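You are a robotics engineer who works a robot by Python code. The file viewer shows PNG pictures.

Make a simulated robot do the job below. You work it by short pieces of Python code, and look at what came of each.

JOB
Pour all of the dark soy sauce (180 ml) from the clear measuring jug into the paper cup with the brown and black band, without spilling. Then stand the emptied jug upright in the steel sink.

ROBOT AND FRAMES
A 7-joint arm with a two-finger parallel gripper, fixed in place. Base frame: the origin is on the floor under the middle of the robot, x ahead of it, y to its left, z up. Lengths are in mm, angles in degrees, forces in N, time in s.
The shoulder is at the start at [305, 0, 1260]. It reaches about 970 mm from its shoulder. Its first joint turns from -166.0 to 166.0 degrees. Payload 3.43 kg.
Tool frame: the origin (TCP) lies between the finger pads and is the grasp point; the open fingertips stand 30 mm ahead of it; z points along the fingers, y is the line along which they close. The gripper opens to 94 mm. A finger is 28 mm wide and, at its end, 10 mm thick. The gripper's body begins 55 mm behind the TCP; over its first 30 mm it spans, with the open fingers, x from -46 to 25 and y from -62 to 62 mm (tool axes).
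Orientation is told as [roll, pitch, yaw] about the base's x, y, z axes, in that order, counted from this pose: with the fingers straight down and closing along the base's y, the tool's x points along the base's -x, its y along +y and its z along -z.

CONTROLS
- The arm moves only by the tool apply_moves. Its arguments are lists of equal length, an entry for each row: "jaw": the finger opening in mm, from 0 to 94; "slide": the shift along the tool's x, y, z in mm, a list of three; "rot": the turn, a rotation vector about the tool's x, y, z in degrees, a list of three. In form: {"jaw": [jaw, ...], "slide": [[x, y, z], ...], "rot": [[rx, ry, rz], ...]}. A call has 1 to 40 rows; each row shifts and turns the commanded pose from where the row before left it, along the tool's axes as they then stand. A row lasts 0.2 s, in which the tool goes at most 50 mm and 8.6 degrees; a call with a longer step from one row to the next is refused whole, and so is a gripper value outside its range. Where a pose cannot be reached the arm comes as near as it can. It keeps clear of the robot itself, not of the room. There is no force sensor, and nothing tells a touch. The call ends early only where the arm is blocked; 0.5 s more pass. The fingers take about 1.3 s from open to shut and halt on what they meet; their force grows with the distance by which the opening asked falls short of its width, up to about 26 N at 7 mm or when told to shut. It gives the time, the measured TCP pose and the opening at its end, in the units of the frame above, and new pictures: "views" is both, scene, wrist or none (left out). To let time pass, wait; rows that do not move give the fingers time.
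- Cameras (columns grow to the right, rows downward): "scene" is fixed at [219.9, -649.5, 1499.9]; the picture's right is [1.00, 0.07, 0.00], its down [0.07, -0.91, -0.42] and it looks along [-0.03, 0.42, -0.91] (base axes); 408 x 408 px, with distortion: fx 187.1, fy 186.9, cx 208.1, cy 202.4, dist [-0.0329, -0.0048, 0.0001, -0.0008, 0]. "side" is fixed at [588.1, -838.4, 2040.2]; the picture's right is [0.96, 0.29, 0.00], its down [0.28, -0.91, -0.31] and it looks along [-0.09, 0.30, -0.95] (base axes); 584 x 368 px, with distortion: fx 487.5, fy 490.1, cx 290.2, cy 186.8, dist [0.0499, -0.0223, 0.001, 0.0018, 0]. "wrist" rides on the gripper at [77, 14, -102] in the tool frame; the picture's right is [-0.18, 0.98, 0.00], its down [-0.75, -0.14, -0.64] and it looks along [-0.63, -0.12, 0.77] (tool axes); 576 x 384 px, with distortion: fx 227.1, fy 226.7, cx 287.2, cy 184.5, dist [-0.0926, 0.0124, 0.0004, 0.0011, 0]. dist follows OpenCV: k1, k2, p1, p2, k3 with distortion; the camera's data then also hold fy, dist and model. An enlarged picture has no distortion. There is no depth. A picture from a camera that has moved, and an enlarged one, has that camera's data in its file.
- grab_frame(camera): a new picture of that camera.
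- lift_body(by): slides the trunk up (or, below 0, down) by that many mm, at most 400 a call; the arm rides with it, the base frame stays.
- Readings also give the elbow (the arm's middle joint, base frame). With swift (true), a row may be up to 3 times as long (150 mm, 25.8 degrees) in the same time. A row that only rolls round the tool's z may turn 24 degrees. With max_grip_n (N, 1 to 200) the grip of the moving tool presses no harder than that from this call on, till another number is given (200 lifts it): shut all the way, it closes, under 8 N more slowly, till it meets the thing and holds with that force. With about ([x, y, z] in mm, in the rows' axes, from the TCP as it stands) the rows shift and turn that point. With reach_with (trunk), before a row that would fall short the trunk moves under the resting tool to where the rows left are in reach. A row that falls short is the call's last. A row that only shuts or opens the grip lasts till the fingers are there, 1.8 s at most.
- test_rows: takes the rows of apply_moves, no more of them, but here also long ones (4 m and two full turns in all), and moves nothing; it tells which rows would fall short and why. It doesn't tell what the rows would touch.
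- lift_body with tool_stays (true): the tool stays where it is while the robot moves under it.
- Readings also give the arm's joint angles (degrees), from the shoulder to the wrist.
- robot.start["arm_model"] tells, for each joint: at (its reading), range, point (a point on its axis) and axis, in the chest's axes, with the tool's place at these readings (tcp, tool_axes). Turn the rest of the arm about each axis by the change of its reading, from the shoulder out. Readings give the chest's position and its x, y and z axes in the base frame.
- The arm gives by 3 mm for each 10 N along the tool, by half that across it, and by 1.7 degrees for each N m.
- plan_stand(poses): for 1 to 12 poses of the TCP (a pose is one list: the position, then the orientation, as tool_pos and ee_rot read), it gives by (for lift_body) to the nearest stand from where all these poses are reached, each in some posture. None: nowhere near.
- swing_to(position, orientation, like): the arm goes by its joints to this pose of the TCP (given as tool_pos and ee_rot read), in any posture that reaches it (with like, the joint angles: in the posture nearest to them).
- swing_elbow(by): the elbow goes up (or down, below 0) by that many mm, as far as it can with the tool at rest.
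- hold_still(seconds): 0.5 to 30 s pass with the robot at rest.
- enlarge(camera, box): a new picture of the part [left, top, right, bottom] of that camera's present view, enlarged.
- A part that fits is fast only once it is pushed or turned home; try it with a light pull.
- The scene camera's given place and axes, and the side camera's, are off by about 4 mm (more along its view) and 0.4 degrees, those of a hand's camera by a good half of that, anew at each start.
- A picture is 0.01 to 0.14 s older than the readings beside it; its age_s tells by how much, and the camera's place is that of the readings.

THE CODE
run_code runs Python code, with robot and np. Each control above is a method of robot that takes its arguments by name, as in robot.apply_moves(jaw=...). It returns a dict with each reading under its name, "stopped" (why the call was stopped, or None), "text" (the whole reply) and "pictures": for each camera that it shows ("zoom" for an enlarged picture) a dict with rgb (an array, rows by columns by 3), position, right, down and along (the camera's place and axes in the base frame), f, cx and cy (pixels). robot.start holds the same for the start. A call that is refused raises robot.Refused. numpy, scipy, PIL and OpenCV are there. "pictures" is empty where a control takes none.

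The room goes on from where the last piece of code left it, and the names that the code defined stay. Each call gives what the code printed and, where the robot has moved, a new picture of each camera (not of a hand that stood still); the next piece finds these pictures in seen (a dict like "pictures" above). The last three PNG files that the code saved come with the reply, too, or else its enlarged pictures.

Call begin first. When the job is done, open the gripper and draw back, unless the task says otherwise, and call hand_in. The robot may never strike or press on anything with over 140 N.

Request:
begin()

```text
The code runs in /workdir/runs/start0.
t: 0.0
tool_pos: [183.3, -550.1, 1291.8]
ee_rot: [0.1, 0.1, -0.1]
gripper_width: 94.0
joint angles: [60.5, 106.4, 73.7, 85.7, 74.1, 106.8, 29.1]
elbow: [460.3, -350.8, 1383.4]
trunk travel left (down, up): [-375.0, 115.0]
chest position: [306.7, -1.5, 1258.4]
chest axes: [[1.0, -0.0002, -0.0011], [0.0002, 1.0, 0.001], [0.0011, -0.001, 1.0]]
at 0 s; pictures: scene, wrist, side
```

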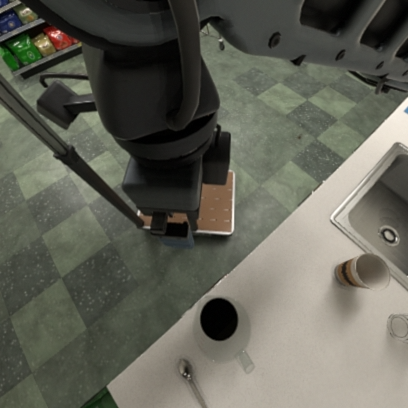

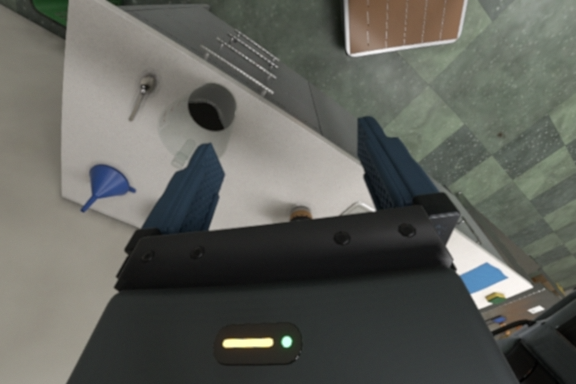

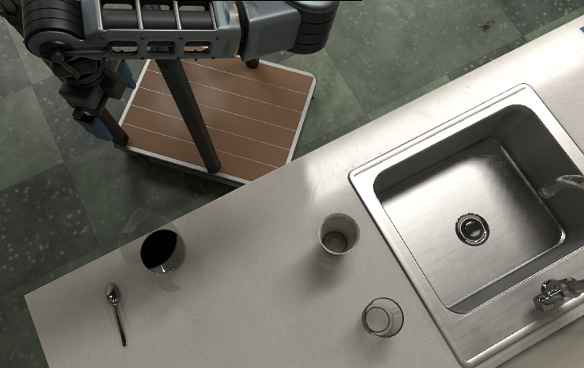

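```python
import json
for k,v in robot.start.items():
    if k!='pictures': print(k, v)
from PIL import Image
for c,p in robot.start['pictures'].items():
    print(c,{k:v for k,v in p.items() if k!='rgb'})
r=robot.enlarge(camera='side',box=[100,195,220,315]); 
print({k:v for k,v in r['pictures']['zoom'].items() if k!='rgb'}, r['pictures']['zoom']['rgb'].shape)
z1=r['pictures']['zoom']
r=robot.enlarge(camera='scene',box=[170,280,280,390]); z2=r['pictures']['zoom']
r=robot.enlarge(camera='wrist',box=[130,65,260,195]); z3=r['pictures']['zoom']
```

```text
stopped None
text t: 0.0
tool_pos: [183.3, -550.1, 1291.8]
ee_rot: [0.1, 0.1, -0.1]
gripper_width: 94.0
joint angles: [60.5, 106.4, 73.7, 85.7, 74.1, 106.8, 29.1]
elbow: [460.3, -350.8, 1383.4]
trunk travel left (down, up): [-375.0, 115.0]
chest position: [306.7, -1.5, 1258.4]
chest axes: [[1.0, -0.0002, -0.0011], [0.0002, 1.0, 0.001], [0.0011, -0.001, 1.0]]
t 0.0
tool_pos [183.3, -550.1, 1291.8]
ee_rot [0.1, 0.1, -0.1]
gripper_width 94.0
joint angles [60.5, 106.4, 73.7, 85.7, 74.1, 106.8, 29.1]
elbow [460.3, -350.8, 1383.4]
trunk travel left (down, up) [-375.0, 115.0]
chest position [306.7, -1.5, 1258.4]
chest axes [[1.0, -0.0002, -0.0011], [0.0002, 1.0, 0.001], [0.0011, -0.001, 1.0]]
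arm_model {'at': [60.5, 106.42, 73.74, 85.72, 74.11, 106.78, 29.1], 'range': [[-164.0, 164.0], [-84.0, 124.0], [-147.0, 147.0], [2.0, 147.0], [-164.0, 164.0], [-115.0, 115.0], [-172.0, 172.0]], 'point': [[-1.5, 1.3, 101.2], [-1.4, 1.2, 1.2], [55.7, -99.6, 35.5], [154.6, -350.7, 126.0], [79.9, -435.2, 169.3], [-123.5, -548.0, 239.4], [-123.4, -548.1, 169.4]], 'axis': [[0.0011, -0.001, -1.0], [-0.8703, -0.4925, -0.0005], [0.4721, -0.8346, 0.284], [-0.1091, -0.375, -0.9206], [-0.8371, -0.4648, 0.2885], [0.4857, -0.8741, 0.0011], [0.0006, -0.0009, -1.0]], 'slides': [False, False, False, False, False, False, False], 'tcp': [-123.3, -548.2, 34.4], 'tool_axes': [[-1.0, 0.0008, -0.0006], [0.0008, 1.0, -0.0009], [0.0006, -0.0009, -1.0]]}
scene {'position': array([ 219.9, -649.5, 1499.9]), 'right': array([0.9974, 0.0726, 0.    ]), 'down': array([ 0.066 , -0.9066, -0.4168]), 'along': array([-0.0303,  0.4157, -0.909 ]), 'f': 187.1, 'cx': 208.1, 'cy': 202.4, 'fy': 186.9, 'dist': array([-0.0329, -0.0048,  0.0001, -0.0008,  0.    ]), 'model': 'radial', 'age_s': 0.111}
wrist {'position': array([ 106.6, -537. , 1393.6]), 'right': array([0.1862, 0.9825, 0.0022]), 'down': array([ 0.7544, -0.1444,  0.6404]), 'along': array([ 0.6295, -0.1176, -0.768 ]), 'f': 227.1, 'cx': 287.2, 'cy': 184.5, 'fy': 226.7, 'dist': array([-0.0926,  0.0124,  0.0004,  0.0011,  0.    ]), 'model': 'radial', 'age_s': 0.034}
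side {'position': array([ 588.1, -838.4, 2040.2]), 'right': array([0.9565, 0.2917, 0.    ]), 'down': array([ 0.2771, -0.9089, -0.3117]), 'along': array([-0.0909,  0.2981, -0.9502]), 'f': 487.5, 'cx': 290.2, 'cy': 186.8, 'fy': 490.1, 'dist': array([ 0.0499, -0.0223,  0.001 ,  0.0018,  0.    ]), 'model': 'radial', 'age_s': 0.083}
{'position': array([ 588.1, -838.4, 2040.2]), 'right': array([0.9565, 0.2917, 0.    ]), 'down': array([ 0.2771, -0.9089, -0.3117]), 'along': array([-0.0909,  0.2981, -0.9502]), 'f': 1525.9, 'cx': 697.6, 'cy': -25.2, 'age_s': 0.083} (372, 584, 3)
at 0 s; pictures: 002_zoom.png, 003_zoom.png, 004_zoom.png
```

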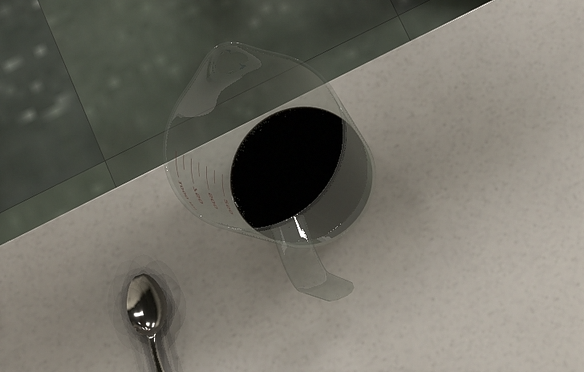

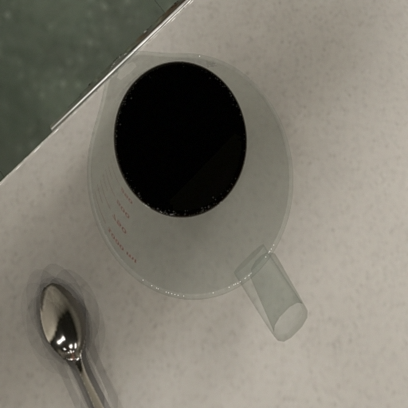

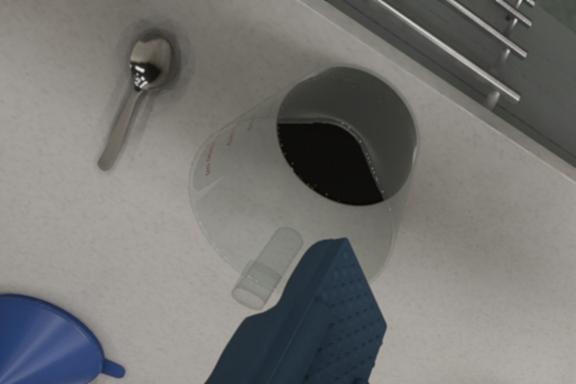

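```python
import cv2
from scipy.spatial.transform import Rotation as Rot
from scipy.optimize import least_squares
np.set_printoptions(precision=1,suppress=True)
def ray(p,u,v):
    fx=p['f'];fy=p.get('fy',fx)
    if 'dist' in p and p['dist'] is not None:
        K=np.array([[fx,0,p['cx']],[0,fy,p['cy']],[0,0,1.]])
        x,y=cv2.undistortPointsIter(np.array([[[u,v]]],float),K,np.array(p['dist'],float),None,None,(3,100,1e-9))[0,0]
    else: x=(u-p['cx'])/fx;y=(v-p['cy'])/fy
    d=np.array(p['right'])*x+np.array(p['down'])*y+np.array(p['along'])
    return np.array(p['position'],float),d/np.linalg.norm(d)
def proj(p,P):
    P=np.atleast_2d(P)-p['position']
    c=np.stack([P@p['right'],P@p['down'],P@p['along']],1)
    x=c[:,0]/c[:,2];y=c[:,1]/c[:,2]
    if 'dist' in p and p['dist'] is not None:
        k1,k2,p1,p2,k3=p['dist'];r2=x*x+y*y;g=1+k1*r2+k2*r2*r2+k3*r2**3
        x,y=x*g+2*p1*x*y+p2*(r2+2*x*x),y*g+p1*(r2+2*y*y)+2*p2*x*y
    return np.stack([p['f']*x+p['cx'],p.get('fy',p['f'])*y+p['cy']],1)
def onz(p,u,v,z):
    o,d=ray(p,u,v);return o+d*(z-o[2])/d[2]
def tri(*obs):
    A=np.zeros((3,3));b=np.zeros(3);R=[]
    for p,u,v in obs:
        o,d=ray(p,u,v);M=np.eye(3)-np.outer(d,d);A+=M;b+=M@o;R.append((M,o))
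    X=np.linalg.solve(A,b)
    return X,[round(float(np.linalg.norm(M@(X-o))),1) for M,o in R]
S0=robot.start['pictures']
print('spoon tip bowl',tri((z1,141,274),(z2,51,284),(z3,155,33)))
print('handle tip',tri((z1,326,288),(z2,291,324),(z3,250,296)))
print('counter corner',tri((S0['side'],24,295),(S0['scene'],107,386)))
print('sink corner',tri((S0['side'],349,175),(S0['scene'],330,218)))
print('drain',tri((S0['side'],472,229),(S0['scene'],389,235)))
print('cup top',tri((S0['side'],339,234),(S0['scene'],372,271)))
print('glass top',tri((S0['side'],383,318),(S0['scene'],404,327)))
z4=robot.enlarge(camera='side',box=[290,190,430,350])['pictures']['zoom']
z5=robot.enlarge(camera='scene',box=[308,240,408,350])['pictures']['zoom']
z6=robot.enlarge(camera='side',box=[330,70,584,368])['pictures']['zoom']
```

```text
spoon tip bowl (array([ 162.4, -823.8,  923.6]), [0.3, 5.8, 6.0])
handle tip (array([ 317.7, -799.8, 1021.5]), [3.0, 0.4, 2.9])
counter corner (array([ -16.7, -901. ,  908.8]), [2.8, 2.8])
sink corner (array([ 608.9, -415. ,  922.1]), [2.1, 2.1])
drain (array([ 963.8, -406.5,  758.6]), [0.9, 0.9])
cup top (array([ 620.6, -589.7, 1026.3]), [0.6, 0.6])
glass top (array([ 763.1, -720.9,  929.6]), [2.5, 2.5])
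at 0 s; pictures: 005_zoom.png, 006_zoom.png, 007_zoom.png
```

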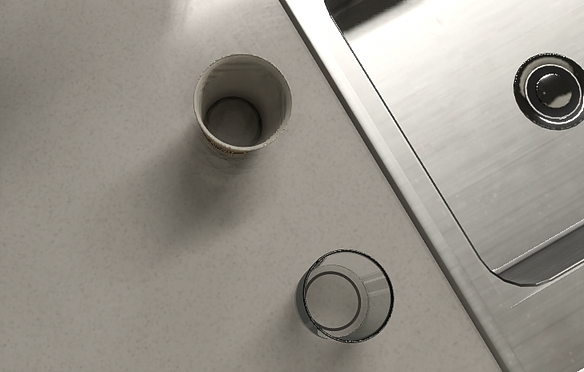

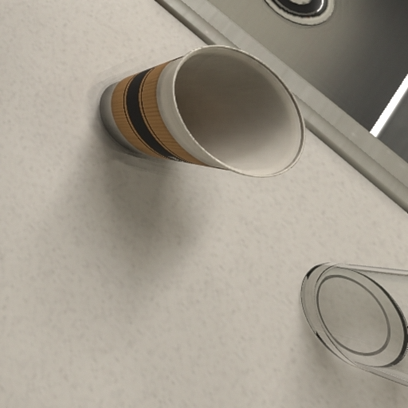

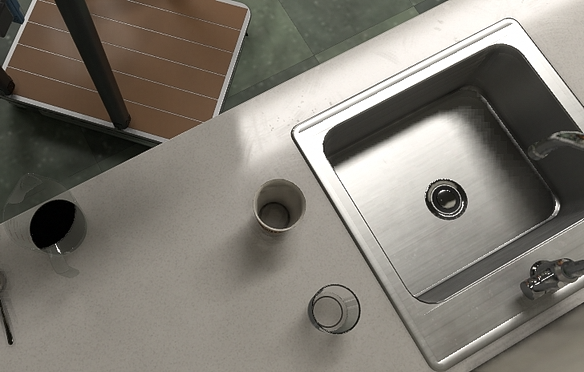

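```python
def save(p,name,s=2,box=None,gam=1.0,pts=None,grid=50):
    im=p['rgb'].astype(float)
    if gam!=1: im=255*(im/255)**gam
    im=im.clip(0,255).astype(np.uint8)
    x0,y0=0,0
    if box: x0,y0,x1,y1=box; im=im[y0:y1,x0:x1]
    im=cv2.resize(im,None,fx=s,fy=s,interpolation=cv2.INTER_CUBIC)
    im=np.ascontiguousarray(im)
    if grid:
        for x in range((x0//grid+1)*grid,x0+int(im.shape[1]/s),grid):
            X=int((x-x0+.5)*s);cv2.line(im,(X,0),(X,8),(255,255,0),1);cv2.putText(im,str(x),(X-12,22),0,.4,(255,255,0),1)
        for y in range((y0//grid+1)*grid,y0+int(im.shape[0]/s),grid):
            Y=int((y-y0+.5)*s);cv2.line(im,(0,Y),(8,Y),(255,255,0),1);cv2.putText(im,str(y),(10,Y+4),0,.4,(255,255,0),1)
    if pts is not None:
        cols=[(255,0,0),(0,255,0),(0,160,255),(255,0,255),(255,255,0),(0,255,255)]
        for i,P in enumerate(pts):
            for u,v in proj(p,P):
                if abs(u)<1e4 and abs(v)<1e4: cv2.circle(im,(int((u-x0+.5)*s),int((v-y0+.5)*s)),1,cols[i%6],-1)
    Image.fromarray(im).save(name)
def stretch(p):
    q=dict(p);im=p['rgb'].astype(float)
    lab=cv2.cvtColor(p['rgb'],cv2.COLOR_RGB2LAB)
    lab[...,0]=cv2.createCLAHE(3.0,(4,4)).apply(lab[...,0]);q['rgb']=cv2.cvtColor(lab,cv2.COLOR_LAB2RGB);return q
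save(stretch(z1),'a.png',3,[130,20,420,320])
save(stretch(z2),'b.png',3,[60,30,340,360])
save(stretch(z3),'c.png',3,[170,50,440,330])
```

```text
at 0 s; pictures: a.png, b.png, c.png
```

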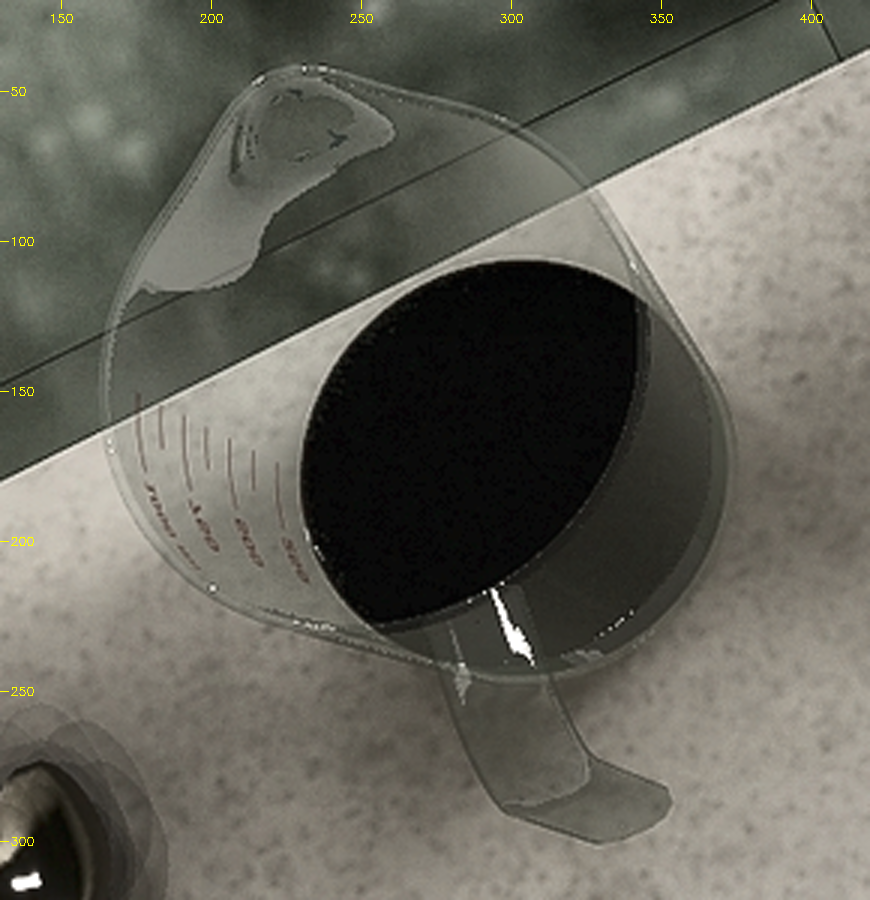

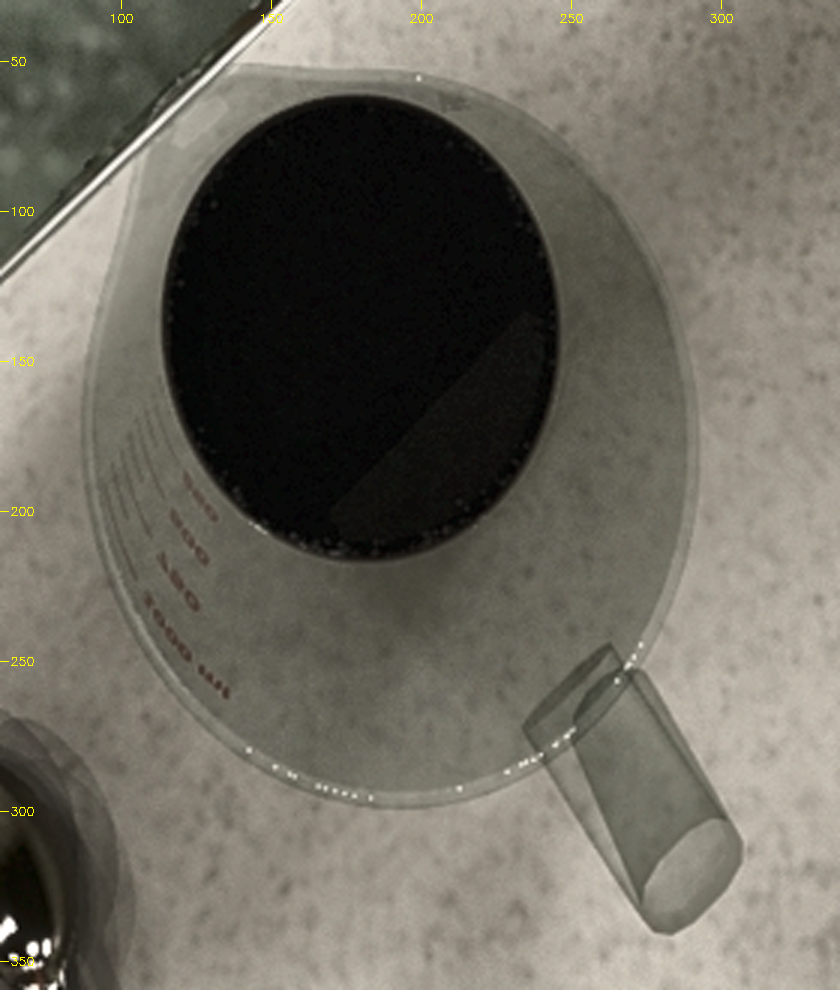

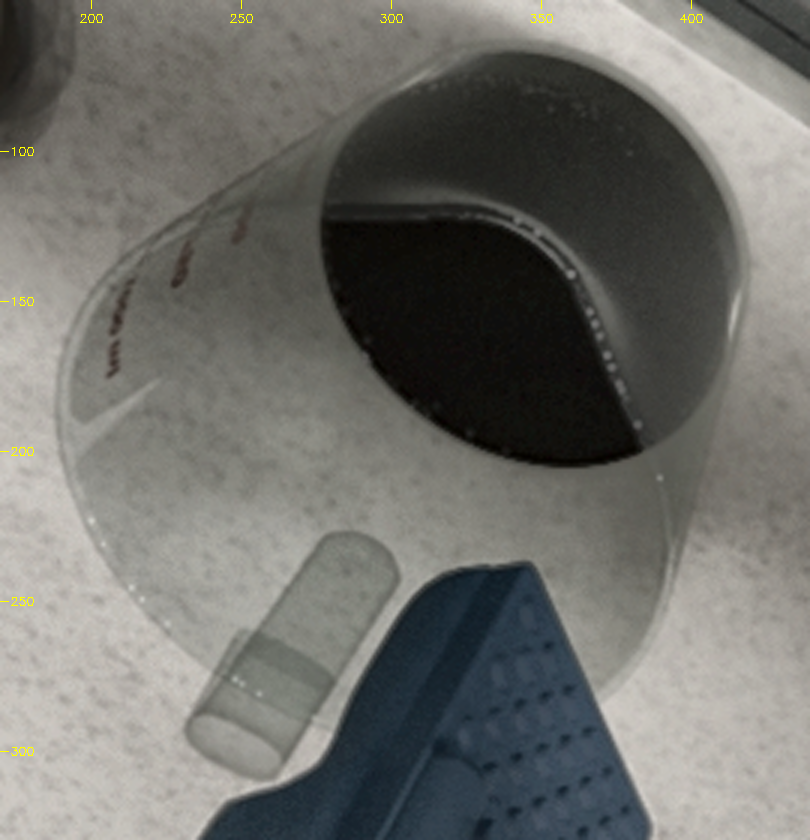

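```python
def cv(pts,off,s=3): return [((x+.5)/s+off[0]-.5,(y+.5)/s+off[1]-.5) for x,y in pts]
def fitc(obs,x0,fixz=None):
    def f(x):
        z=x[2] if fixz is None else fixz
        return [np.linalg.norm(onz(p,u,v,z)[:2]-x[:2])-x[3] for p,pts in obs for u,v in pts]
    r=least_squares(f,x0);return r.x,round(float(np.std(r.fun)),2)
rim=[(z1,cv([(100,400),(110,470),(150,540),(213,597),(300,627),(400,626),(500,590),(648,380),(645,290),(595,188),(520,125),(135,250)],(130,20))),
(z2,cv([(82,420),(100,560),(170,700),(280,783),(400,809),(520,775),(640,665),(700,460),(670,290),(580,155),(480,88)],(60,30))),
(z3,cv([(55,400),(90,530),(160,630),(90,285),(672,540),(640,650)],(170,50)))]
print('rim',fitc(rim,[260,-740,1060,55]))
print('rim',fitc(rim[:2],[260,-740,1060,55]),fitc(rim[1:],[260,-740,1060,55]))
liq=[(z1,cv([(300,470),(330,370),(420,285),(530,260),(630,292),(320,560),(360,612)],(130,20))),
(z2,cv([(161,310),(200,170),(280,110),(360,94),(480,135),(560,330),(520,475),(365,562),(250,520),(185,425)],(60,30))),
(z3,cv([(321,230),(345,320),(420,410),(500,455),(570,467),(640,450)],(170,50)))]
print('liq',fitc(liq,[260,-740,950,45]))
print('spout',tri((z1,*cv([(285,68)],(130,20))[0]),(z3,*cv([(530,225)],(170,50))[0]),(z2,*cv([(175,80)],(60,30))[0])))
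print('handle top end',tri((z1,*cv([(550,790)],(130,20))[0]),(z3,*cv([(235,746)],(170,50))[0]),(z2,*cv([(692,876)],(60,30))[0])))
print('handle bottom end',tri((z1,*cv([(625,805)],(130,20))[0]),(z3,*cv([(355,565)],(170,50))[0]),(z2,*cv([(615,715)],(60,30))[0])))
cup=[(z4,[(193,104),(242,54),(292,103),(243,153),(208,69),(277,68),(277,139),(207,138)]),(z5,[(173,100),(215,45),(305,130),(262,177),(280,78),(205,155)])]
print('cup',fitc(cup,[620,-590,1026,42]))
save(stretch(z4),'a.png',3,[160,30,420,360]);save(stretch(z5),'b.png',3,[70,20,330,200])
```

```text
rim (array([ 251. , -722.9, 1058.7,   59.5]), 1.37)
rim (array([ 251.6, -722.6, 1061.5,   59.4]), 1.06) (array([ 252. , -723.3, 1056.6,   59.6]), 1.49)
liq (array([ 251.2, -722.2,  939. ,   50. ]), 1.67)
spout (array([ 204.9, -668.6, 1057.2]), [1.2, 2.8, 1.7])
handle top end (array([ 313.6, -797.1, 1031. ]), [0.6, 1.4, 2.0])
handle bottom end (array([ 311. , -792.9,  953.8]), [0.8, 2.3, 2.9])
cup (array([ 619.9, -590.7, 1029.7,   44.9]), 0.84)
at 0 s; pictures: a.png, b.png
```

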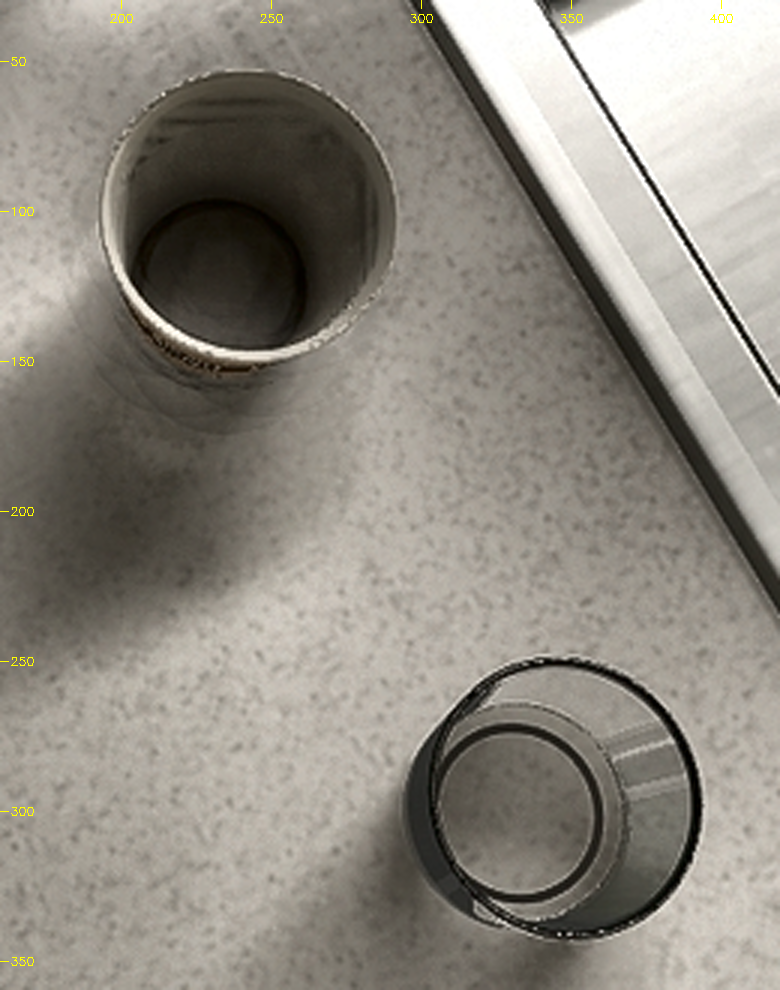

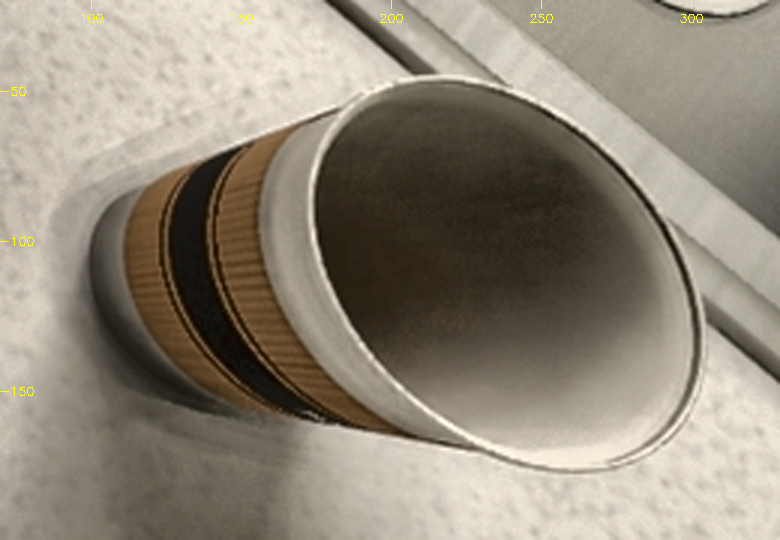

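```python
save(z6,'a.png',2.5,[270,0,584,372])
z7=robot.enlarge(camera='scene',box=[300,130,408,300])['pictures']['zoom']
save(z7,'b.png',2)
for nm,(u,v) in dict(c1=(322,140),c2=(510,38),c3=(415,303),edge=(291,131),e2=(512,17),e3=(435,370)).items(): print(nm,onz(z6,u,v,920))
for nm,(u,v) in dict(f1=(332,165),f2=(478,88),f3=(558,212),f4=(418,292),dr=(446,199)).items(): print(nm,onz(z6,u,v,760))
R0=np.diag([-1.,1,-1])
def Rof(e): return Rot.from_euler('xyz',e,degrees=True).as_matrix()@R0
def eof(R): return Rot.from_matrix(R@R0.T).as_euler('xyz',degrees=True)
AM=robot.start['arm_model']
def fk(q,chest=np.array([306.7,-1.5,1258.4]),allp=False):
    R=np.eye(3);t=np.zeros(3);pts=[]
    for i in range(7):
        a=np.array(AM['axis'][i]);a=a/np.linalg.norm(a);p=np.array(AM['point'][i])
        pts.append(R@p+t+chest)
        Ri=Rot.from_rotvec(a*np.radians(q[i]-AM['at'][i])).as_matrix()
        t=R@(p-Ri@p)+t;R=R@Ri
    P=R@np.array(AM['tcp'])+t+chest;Rt=R@np.array(AM['tool_axes']).T
    return (P,Rt,np.array(pts)) if allp else (P,Rt)
print(fk(AM['at']))
def toolR(az,tilt,camup=True):
    a=np.radians(az);t=np.radians(tilt)
    z=np.array([np.cos(a)*np.cos(t),np.sin(a)*np.cos(t),-np.sin(t)])
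    x=np.array([np.cos(a)*np.sin(t),np.sin(a)*np.sin(t),np.cos(t)])*(1 if camup else -1)
    return np.stack([x,np.cross(z,x),z],1)
print(eof(toolR(-139.8,45)))
```

```text
c1 [ 667.9 -416.6  920. ]
c2 [980.5 -92.5 920. ]
c3 [ 898.5 -664.3  920. ]
edge [ 606.3 -416.2  920. ]
e2 [977.1 -43.1 920. ]
e3 [ 953.1 -764.   920. ]
f1 [ 713.9 -405.6  760. ]
f2 [ 986.3 -133.1  760. ]
f3 [1195.3 -367.1  760. ]
f4 [ 944.4 -616.2  760. ]
dr [ 963.8 -408.3  760. ]
(array([ 183.4, -549.7, 1292.8]), array([[-1.,  0.,  0.],
       [ 0.,  1., -0.],
       [-0., -0., -1.]]))
[ 0.  45.  40.2]
at 0 s; pictures: a.png, b.png
```

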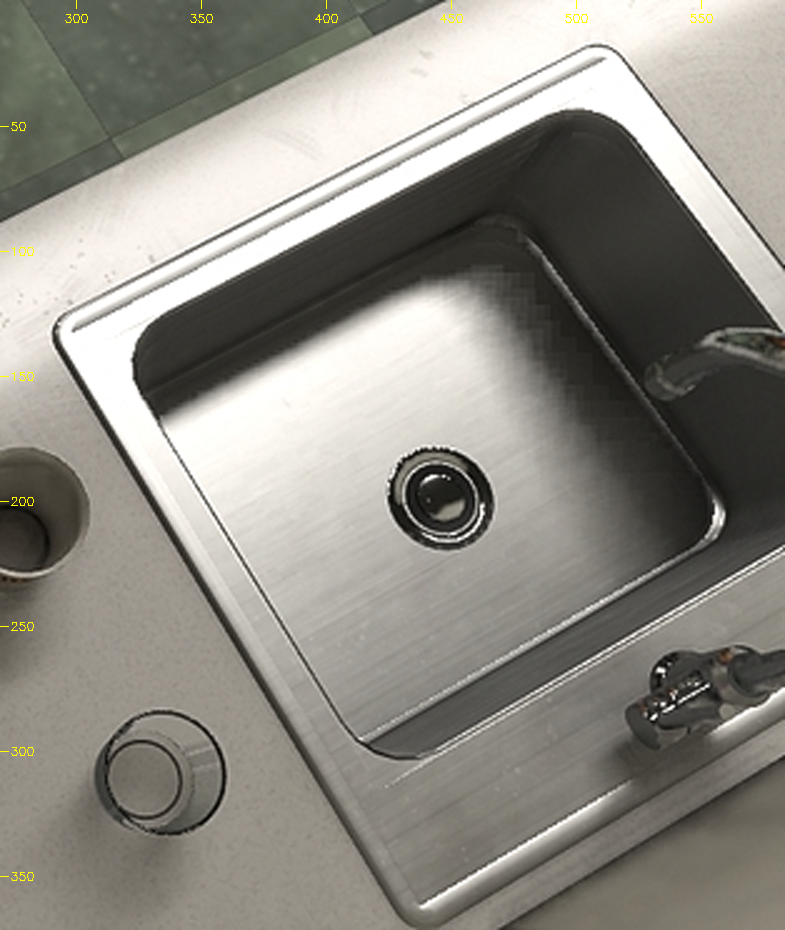

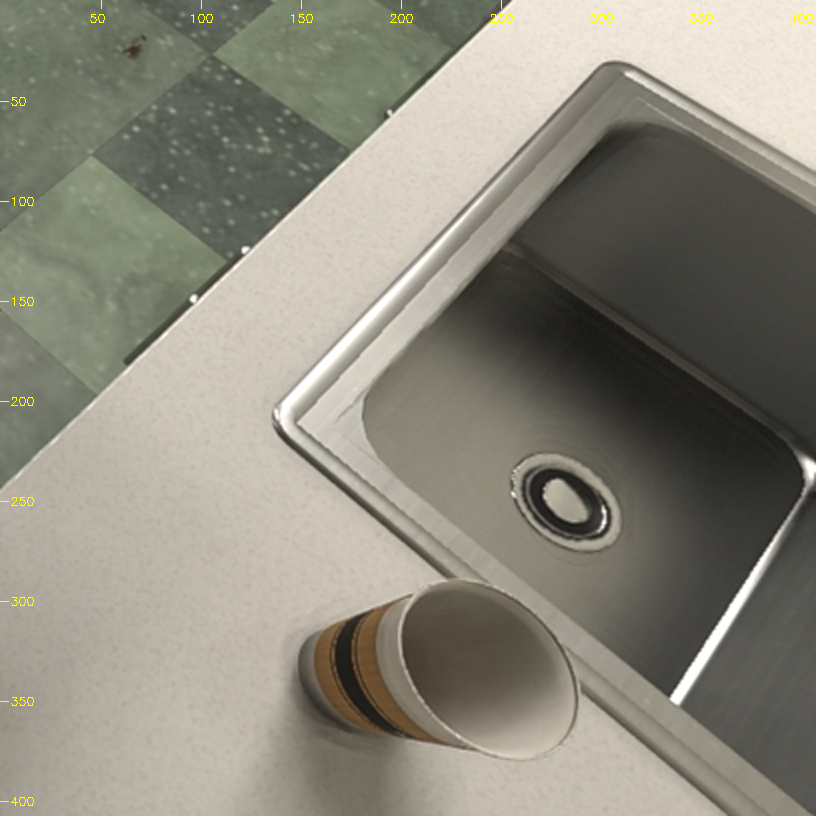

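```python
cur={'P':np.array(robot.start['tool_pos']),'R':Rof(robot.start['ee_rot'])}
last=robot.start
def upd(r):
    global last
    last=r;cur['P']=np.array(r['tool_pos']);cur['R']=Rof(r['ee_rot'])
def rows_from(poses,P=None,R=None):
    P=cur['P'] if P is None else P;R=cur['R'] if R is None else R
    sl=[];ro=[]
    for Pn,Rn in poses:
        sl.append((R.T@(np.array(Pn)-P)).tolist());ro.append(np.degrees(Rot.from_matrix(R.T@Rn).as_rotvec()).tolist());P,R=np.array(Pn),Rn
    return sl,ro
def interp(P0,R0_,P1,R1,v=30,w=6,ease=True,n=None):
    rv=Rot.from_matrix(R0_.T@R1).as_rotvec();d=np.linalg.norm(P1-P0);a=np.degrees(np.linalg.norm(rv))
    if n is None: n=max(1,int(np.ceil(max(d/v,a/w)*(1.57 if ease else 1))))
    out=[]
    for i in range(1,n+1):
        s=i/n
        if ease: s=.5-.5*np.cos(np.pi*s)
        out.append((P0+(P1-P0)*s,R0_@Rot.from_rotvec(rv*s).as_matrix()))
    return out
def test(poses,jaw=50):
    sl,ro=rows_from(poses);r=robot.test_rows(jaw=[jaw]*len(sl),slide=sl,rot=ro);print(r['text']);return r
def brief(r): print('t',r['t'],'pos',r['tool_pos'],'rot',r['ee_rot'],'w',r['gripper_width'],'q',r['joint angles'],'elb',r['elbow'],'stopped',r['stopped'])
def run(poses,jaw,views='none',**kw):
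    sl,ro=rows_from(poses)
    for i in range(0,len(sl),40):
        k=dict(kw)
        if views!='none': k['views']=views
        r=robot.apply_moves(jaw=[jaw]*len(sl[i:i+40]),slide=sl[i:i+40],rot=ro[i:i+40],**k);upd(r)
        if r['stopped']: print(r['text']);break
    brief(r);return r
def go(P,R,jaw,v=30,w=6,**kw): return run(interp(cur['P'],cur['R'],np.array(P,float),R,v,w),jaw,**kw)
JC=np.array([251.3,-722.8,912]);AZs=130.2
def Rz(a): return Rot.from_euler('z',a,degrees=True).as_matrix()
def Ry(a): return Rot.from_euler('y',a,degrees=True).as_matrix()
# jug frame: x to the spout, z up, origin at the base centre
def jugpose(lipw,az,th,lip=np.array([72,0,147.])):
    Rj=Rz(az)@Ry(th);return np.array(lipw)-Rj@lip,Rj
def toolof(Pj,Rj,g): return Pj+Rj@g[0],Rj@g[1]
for tilt in (30,45):
  g=(np.array([-95,0,78.]),toolR(90,tilt))
  Pg,Rg=toolof(JC,Rz(AZs),g);print(Pg,eof(Rg))
  for az in (180,210,240):
    CUP=np.array([620,-590.5,1029]);d=Rz(az)[:,0]
    path=[(Pg-130*Rg[:,2],Rg),(Pg,Rg),(Pg+[0,0,150],Rg),toolof(*jugpose(CUP-25*d+[0,0,150],az,0),g)]
    for th in (30,60,90,120): path.append(toolof(*jugpose(CUP-15*d+[0,0,30],az,th),g))
    print('tilt',tilt,'az',az);test(path)
```

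```text
[ 312.6 -795.4  990. ] [ 0.  60.  40.2]
tilt 30 az 180
would fall short: row 7, 8 (row 7: joint 5 at its end (1 is at the shoulder); short by 63.0 mm and 20.0 degrees; another posture of the arm reaches the last pose; with reach_with the robot looks for a place from which the rows are in reach)
tilt 30 az 210
would fall short: row 8 (row 8: the arm would meet the robot's body; short by 37.0 mm and 11.0 degrees; another posture of the arm reaches the last pose; with reach_with the robot looks for a place from which the rows are in reach)
tilt 30 az 240
every row is in reach
[ 312.6 -795.4  990. ] [ 0.  45.  40.2]
tilt 45 az 180
would fall short: row 7, 8 (row 7: the arm would meet the robot's body; short by 53.0 mm and 17.0 degrees; another posture of the arm reaches the last pose; with reach_with the robot looks for a place from which the rows are in reach)
tilt 45 az 210
every row is in reach
tilt 45 az 240
would fall short: row 7, 8 (row 7: the arm would meet the robot's body; short by 27.0 mm and 8.0 degrees; another posture of the arm reaches the last pose; with reach_with the robot looks for a place from which the rows are in reach)
at 0 s; pictures: scene, wrist, side
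```

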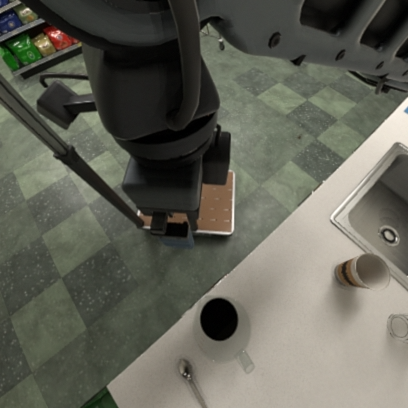

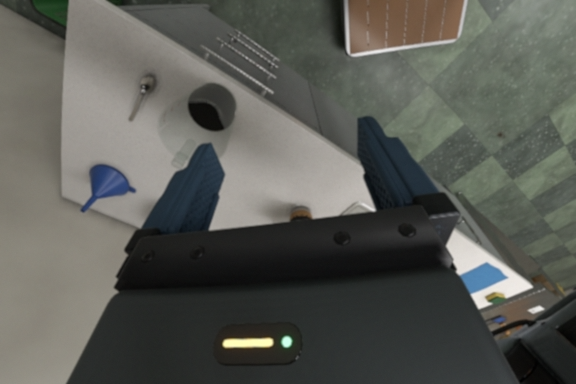

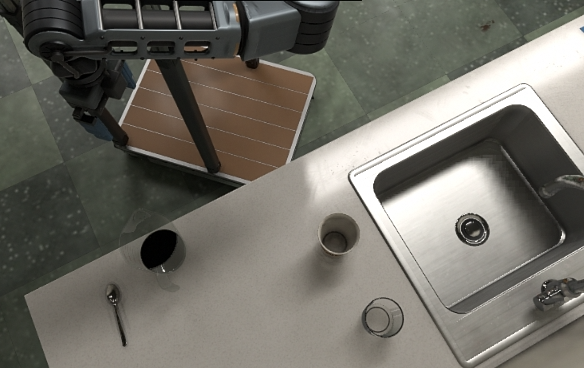

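```python
g=(np.array([-95,0,78.]),toolR(90,40))
Pg,Rg=toolof(JC,Rz(AZs),g)
Pv=Pg-190*Rg[:,2];print(Pv)
path=interp(cur['P'],cur['R'],Pv,Rg,35,6)
test(path,50)
r=run(path,50)
```

```text
[ 423.8 -701.4 1112.1]
every row is in reach
t 4.6 pos [424.6, -700.8, 1112.8] rot [0.0, 49.9, 40.3] w 49.6 q [35.6, 72.7, 66.8, 77.2, 85.0, 65.8, 35.9] elb [599.5, -255.4, 1157.3] stopped None
at 5 s; pictures: scene, wrist, side
```

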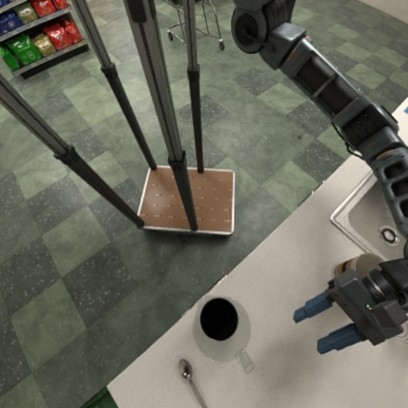

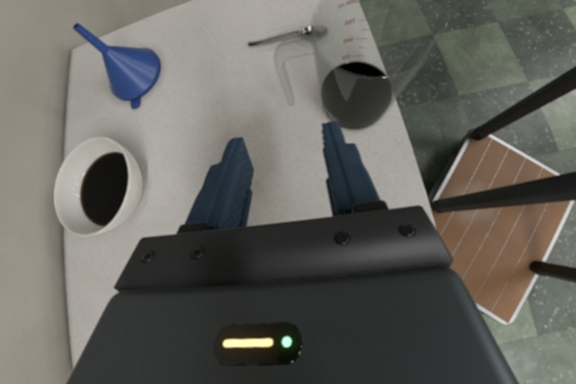

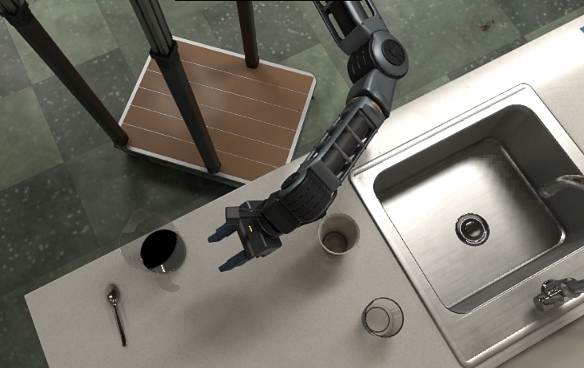

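```python
w1=seen['wrist']
z8=robot.enlarge(camera='wrist',box=[240,0,420,135])['pictures']['zoom']
z9=robot.enlarge(camera='wrist',box=[255,20,345,115])['pictures']['zoom']
save(stretch(z8),'a.png',2);save(stretch(z9),'b.png',2)
def onplane(p,u,v,P0,n):
    o,d=ray(p,u,v);return o+d*((P0-o)@n)/(d@n)
print(z9['rgb'].shape)
```

```text
(384, 576, 3)
at 5 s; pictures: a.png, b.png
```

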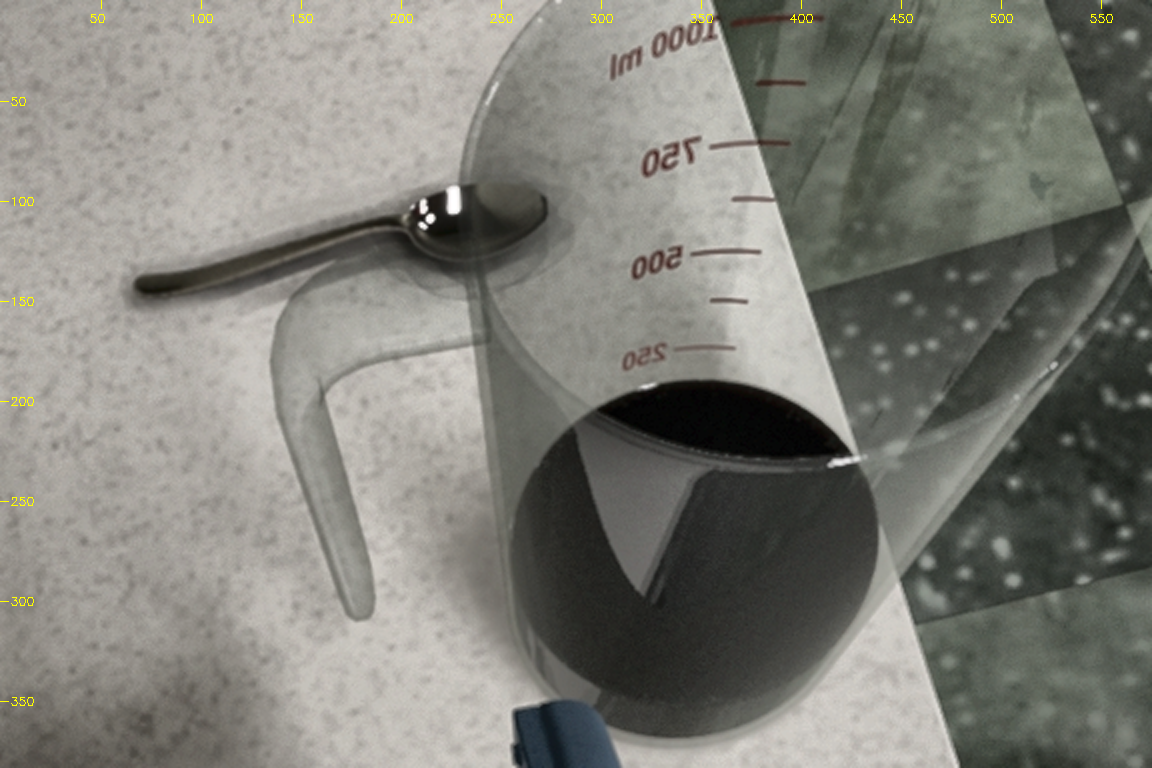

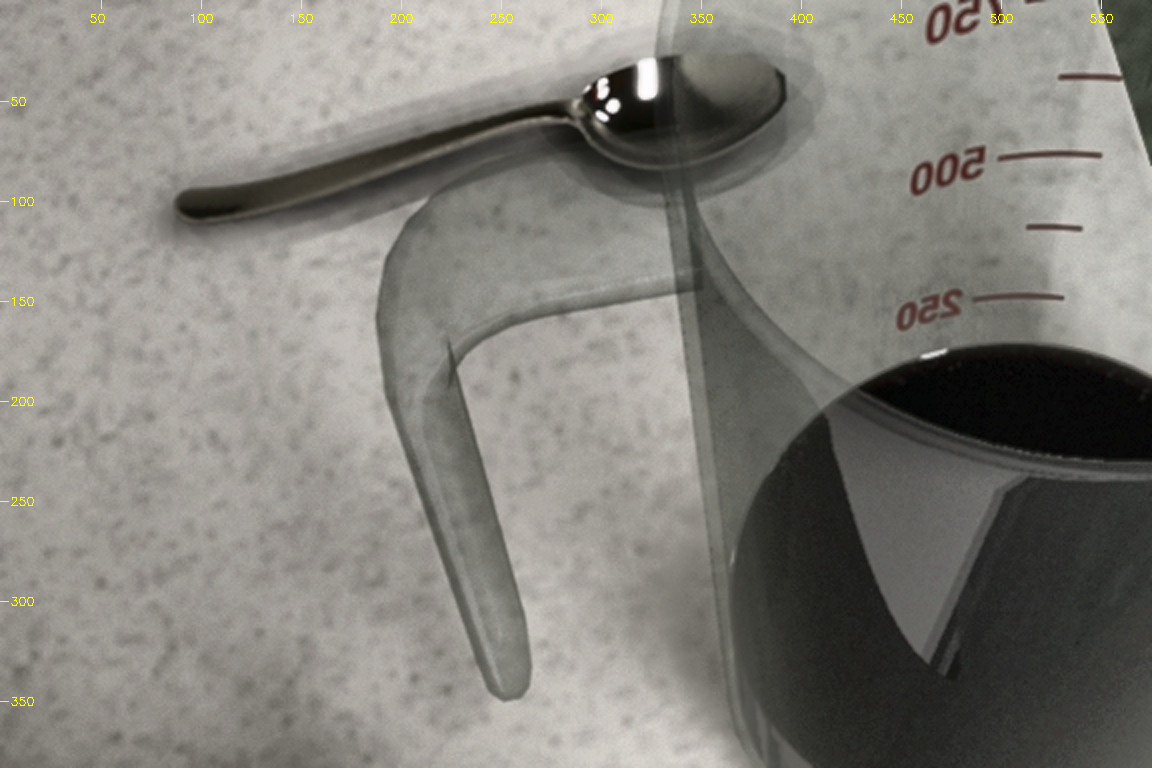

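```python
rim.append((z8,cv([(530,30),(490,90),(463,165),(520,325),(600,415),(700,458),(800,471),(900,458)],(0,0),2)))
liq.append((z8,cv([(620,400),(700,381),(780,395),(850,450)],(0,0),2)))
print('rim',fitc(rim,[260,-740,1060,55]));print('liq',fitc(liq,[260,-740,950,45]))
base=[(z8,cv([(545,690),(620,738),(690,748),(780,720),(840,665)],(0,0),2)),
(z1,cv([(738,450),(720,540),(660,630),(580,673),(500,683)],(130,20))),(z3,cv([(520,42),(620,68),(700,140),(745,230)],(170,50)))]
print('base',fitc(base,[260,-740,912,49]))
Rj=Rz(AZs);n=Rj[:,1]
for nm,(u,v) in dict(tip=(510,699),tipL=(482,680),tipR=(531,665),midL=(430,520),midR=(492,500),upL=(386,395),upR=(456,370),outer=(377,320),topfar=(440,192),undernear=(600,303),root=(700,288)).items():
    print(nm,[Rj.T@(onplane(z9,u/2-.25,v/2-.25,JC+n*y,n)-JC) for y in (-11,0,11)])
print('tip',tri((z9,254,342),(z1,*cv([(630,810)],(130,20))[0]),(z3,*cv([(357,560)],(170,50))[0]),(z2,*cv([(615,715)],(60,30))[0])))
for nm,p,pts,off,z in (('hw z2',z2,[(645,915),(735,825)],(60,30),1030),('hw z3',z3,[(186,730),(280,765)],(170,50),1030),('hw z3 low',z3,[(320,538),(398,580)],(170,50),955),('hw z1',z1,[(440,675),(548,675),(500,805),(592,765)],(130,20),1040)):
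    print(nm,[Rj.T@(onz(p,u,v,z)-JC) for u,v in cv(pts,off)])
print('bowl',onz(w1,100,185,980),'funnel',onz(w1,132,73,930))
```

```text
rim (array([ 251.1, -723.1, 1057.2,   59.8]), 1.37)
liq (array([ 251.3, -722.5,  938.1,   50.2]), 1.63)
base (array([ 250.7, -723.3,  912.1,   49.4]), 0.74)
tip [array([-95.7, -11. ,  38.5]), array([-96.8,  -0. ,  19.1]), array([-97.9,  11. ,  -0.3])]
tipL [array([-99.8, -11. ,  46.8]), array([-101.2,    0. ,   28. ]), array([-102.6,   11. ,    9.1])]
tipR [array([-90.6, -11. ,  48.8]), array([-91.3,   0. ,  30.1]), array([-92.1,  11. ,  11.3])]
midL [array([-101.2,  -11. ,   94.9]), array([-102.7,    0. ,   79.3]), array([-104.1,   11. ,   63.7])]
midR [array([-91.2, -11. ,  96.7]), array([-92. ,   0. ,  81.2]), array([-92.8,  11. ,  65.8])]
upL [array([-102.4,  -11. ,  123.4]), array([-104. ,    0. ,  109.7]), array([-105.5,   11. ,   96.1])]
upR [array([-92.3, -11. , 125.4]), array([-93.2,   0. , 111.8]), array([-94. ,  11. ,  98.3])]
outer [array([-100.9,  -11. ,  137.2]), array([-102.3,   -0. ,  124.4]), array([-103.8,   11. ,  111.6])]
topfar [array([-89.6, -11. , 154.8]), array([-90.3,  -0. , 143.2]), array([-91. ,  11. , 131.6])]
undernear [array([-72.1, -11. , 132. ]), array([-71.6,  -0. , 118.9]), array([-71.1,  11. , 105.8])]
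root [array([-59.1, -11. , 131. ]), array([-57.7,   0. , 117.8]), array([-56.3,  11. , 104.6])]
tip (array([ 313.1, -794.5,  945.2]), [3.8, 3.8, 3.1, 2.3])
hw z2 [array([-96.2,   9.4, 118. ]), array([-96.3, -13.3, 118. ])]
hw z3 [array([-100.6,   12.5,  118. ]), array([-96.5,  -8.6, 118. ])]
hw z3 low [array([-88. ,  12.1,  43. ]), array([-86.9,  -9.1,  43. ])]
hw z1 [array([-66. ,  13.4, 128. ]), array([-75.3,  -8.2, 128. ]), array([-97.7,  10.3, 128. ]), array([-97.4, -10.7, 128. ])]
bowl [ 563.9 -955.6  980. ] funnel [  395.6 -1100.5   930. ]
at 5 s; pictures: none, as the robot has not moved
```

```python
def totool(P): return cur['R'].T@(np.array(P)-cur['P'])
for nm,(u,v) in dict(fl=(141,238),fr=(424,207),bl=(117,288),br=(452,264),l2=(100,320),r2=(470,300),l3=(68,383),r3=(518,383),ftipL=(236,138),ftipL2=(243,139),ftipR=(325,123),ftipR2=(337,122)).items():
    print(nm,[totool(onplane(w1,u,v,cur['P']+cur['R'][:,0]*x,cur['R'][:,0])) for x in (14,20,25)])
za=robot.enlarge(camera='side',box=[195,170,335,290])['pictures']['zoom']
zb=robot.enlarge(camera='scene',box=[280,250,408,370])['pictures']['zoom']
zc=robot.enlarge(camera='wrist',box=[160,100,420,260])['pictures']['zoom']
box=np.array([[x,y,z] for x in(-46,25) for y in np.linspace(-62,62,32) for z in(-55,-85)])
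boxw=box@cur['R'].T+cur['P']
save(za,'a.png',2,gam=.6,pts=[boxw]);save(zb,'b.png',2,gam=.6,pts=[boxw]);save(zc,'c.png',2,gam=.6)
```

```text
fl [array([ 14. , -60.5, -45.3]), array([ 20. , -53.4, -50.6]), array([ 25. , -47.5, -55. ])]
fr [array([ 14. ,  52.8, -46.9]), array([ 20. ,  49.3, -52. ]), array([ 25. ,  46.4, -56.3])]
bl [array([ 14. , -58.9, -67.8]), array([ 20. , -51.9, -71. ]), array([ 25. , -46.2, -73.7])]
br [array([ 14. ,  51.1, -69.4]), array([ 20. ,  47.8, -72.5]), array([ 25.,  45., -75.])]
l2 [array([ 14., -59., -79.]), array([ 20. , -52.1, -81.1]), array([ 25. , -46.3, -82.9])]
r2 [array([ 14. ,  50.7, -79.9]), array([ 20. ,  47.4, -81.9]), array([ 25. ,  44.6, -83.6])]
l3 [array([ 14. , -58.9, -96.1]), array([ 20. , -51.9, -96.6]), array([ 25. , -46.2, -97.1])]
r3 [array([ 14. ,  51.3, -97.4]), array([ 20. ,  47.9, -97.9]), array([ 25. ,  45.1, -98.2])]
ftipL [array([ 14. , -31.3,  32.2]), array([ 20. , -26.9,  19.7]), array([ 25. , -23.3,   9.2])]
ftipL2 [array([ 14. , -25.9,  28.9]), array([ 20. , -22.1,  16.7]), array([ 25. , -18.8,   6.5])]
ftipR [array([14. , 27.3, 31.7]), array([20. , 26.2, 19.2]), array([25. , 25.3,  8.8])]
ftipR2 [array([14. , 34.7, 30.4]), array([20. , 32.9, 18. ]), array([25. , 31.4,  7.7])]
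at 5 s; pictures: a.png, b.png, c.png
```

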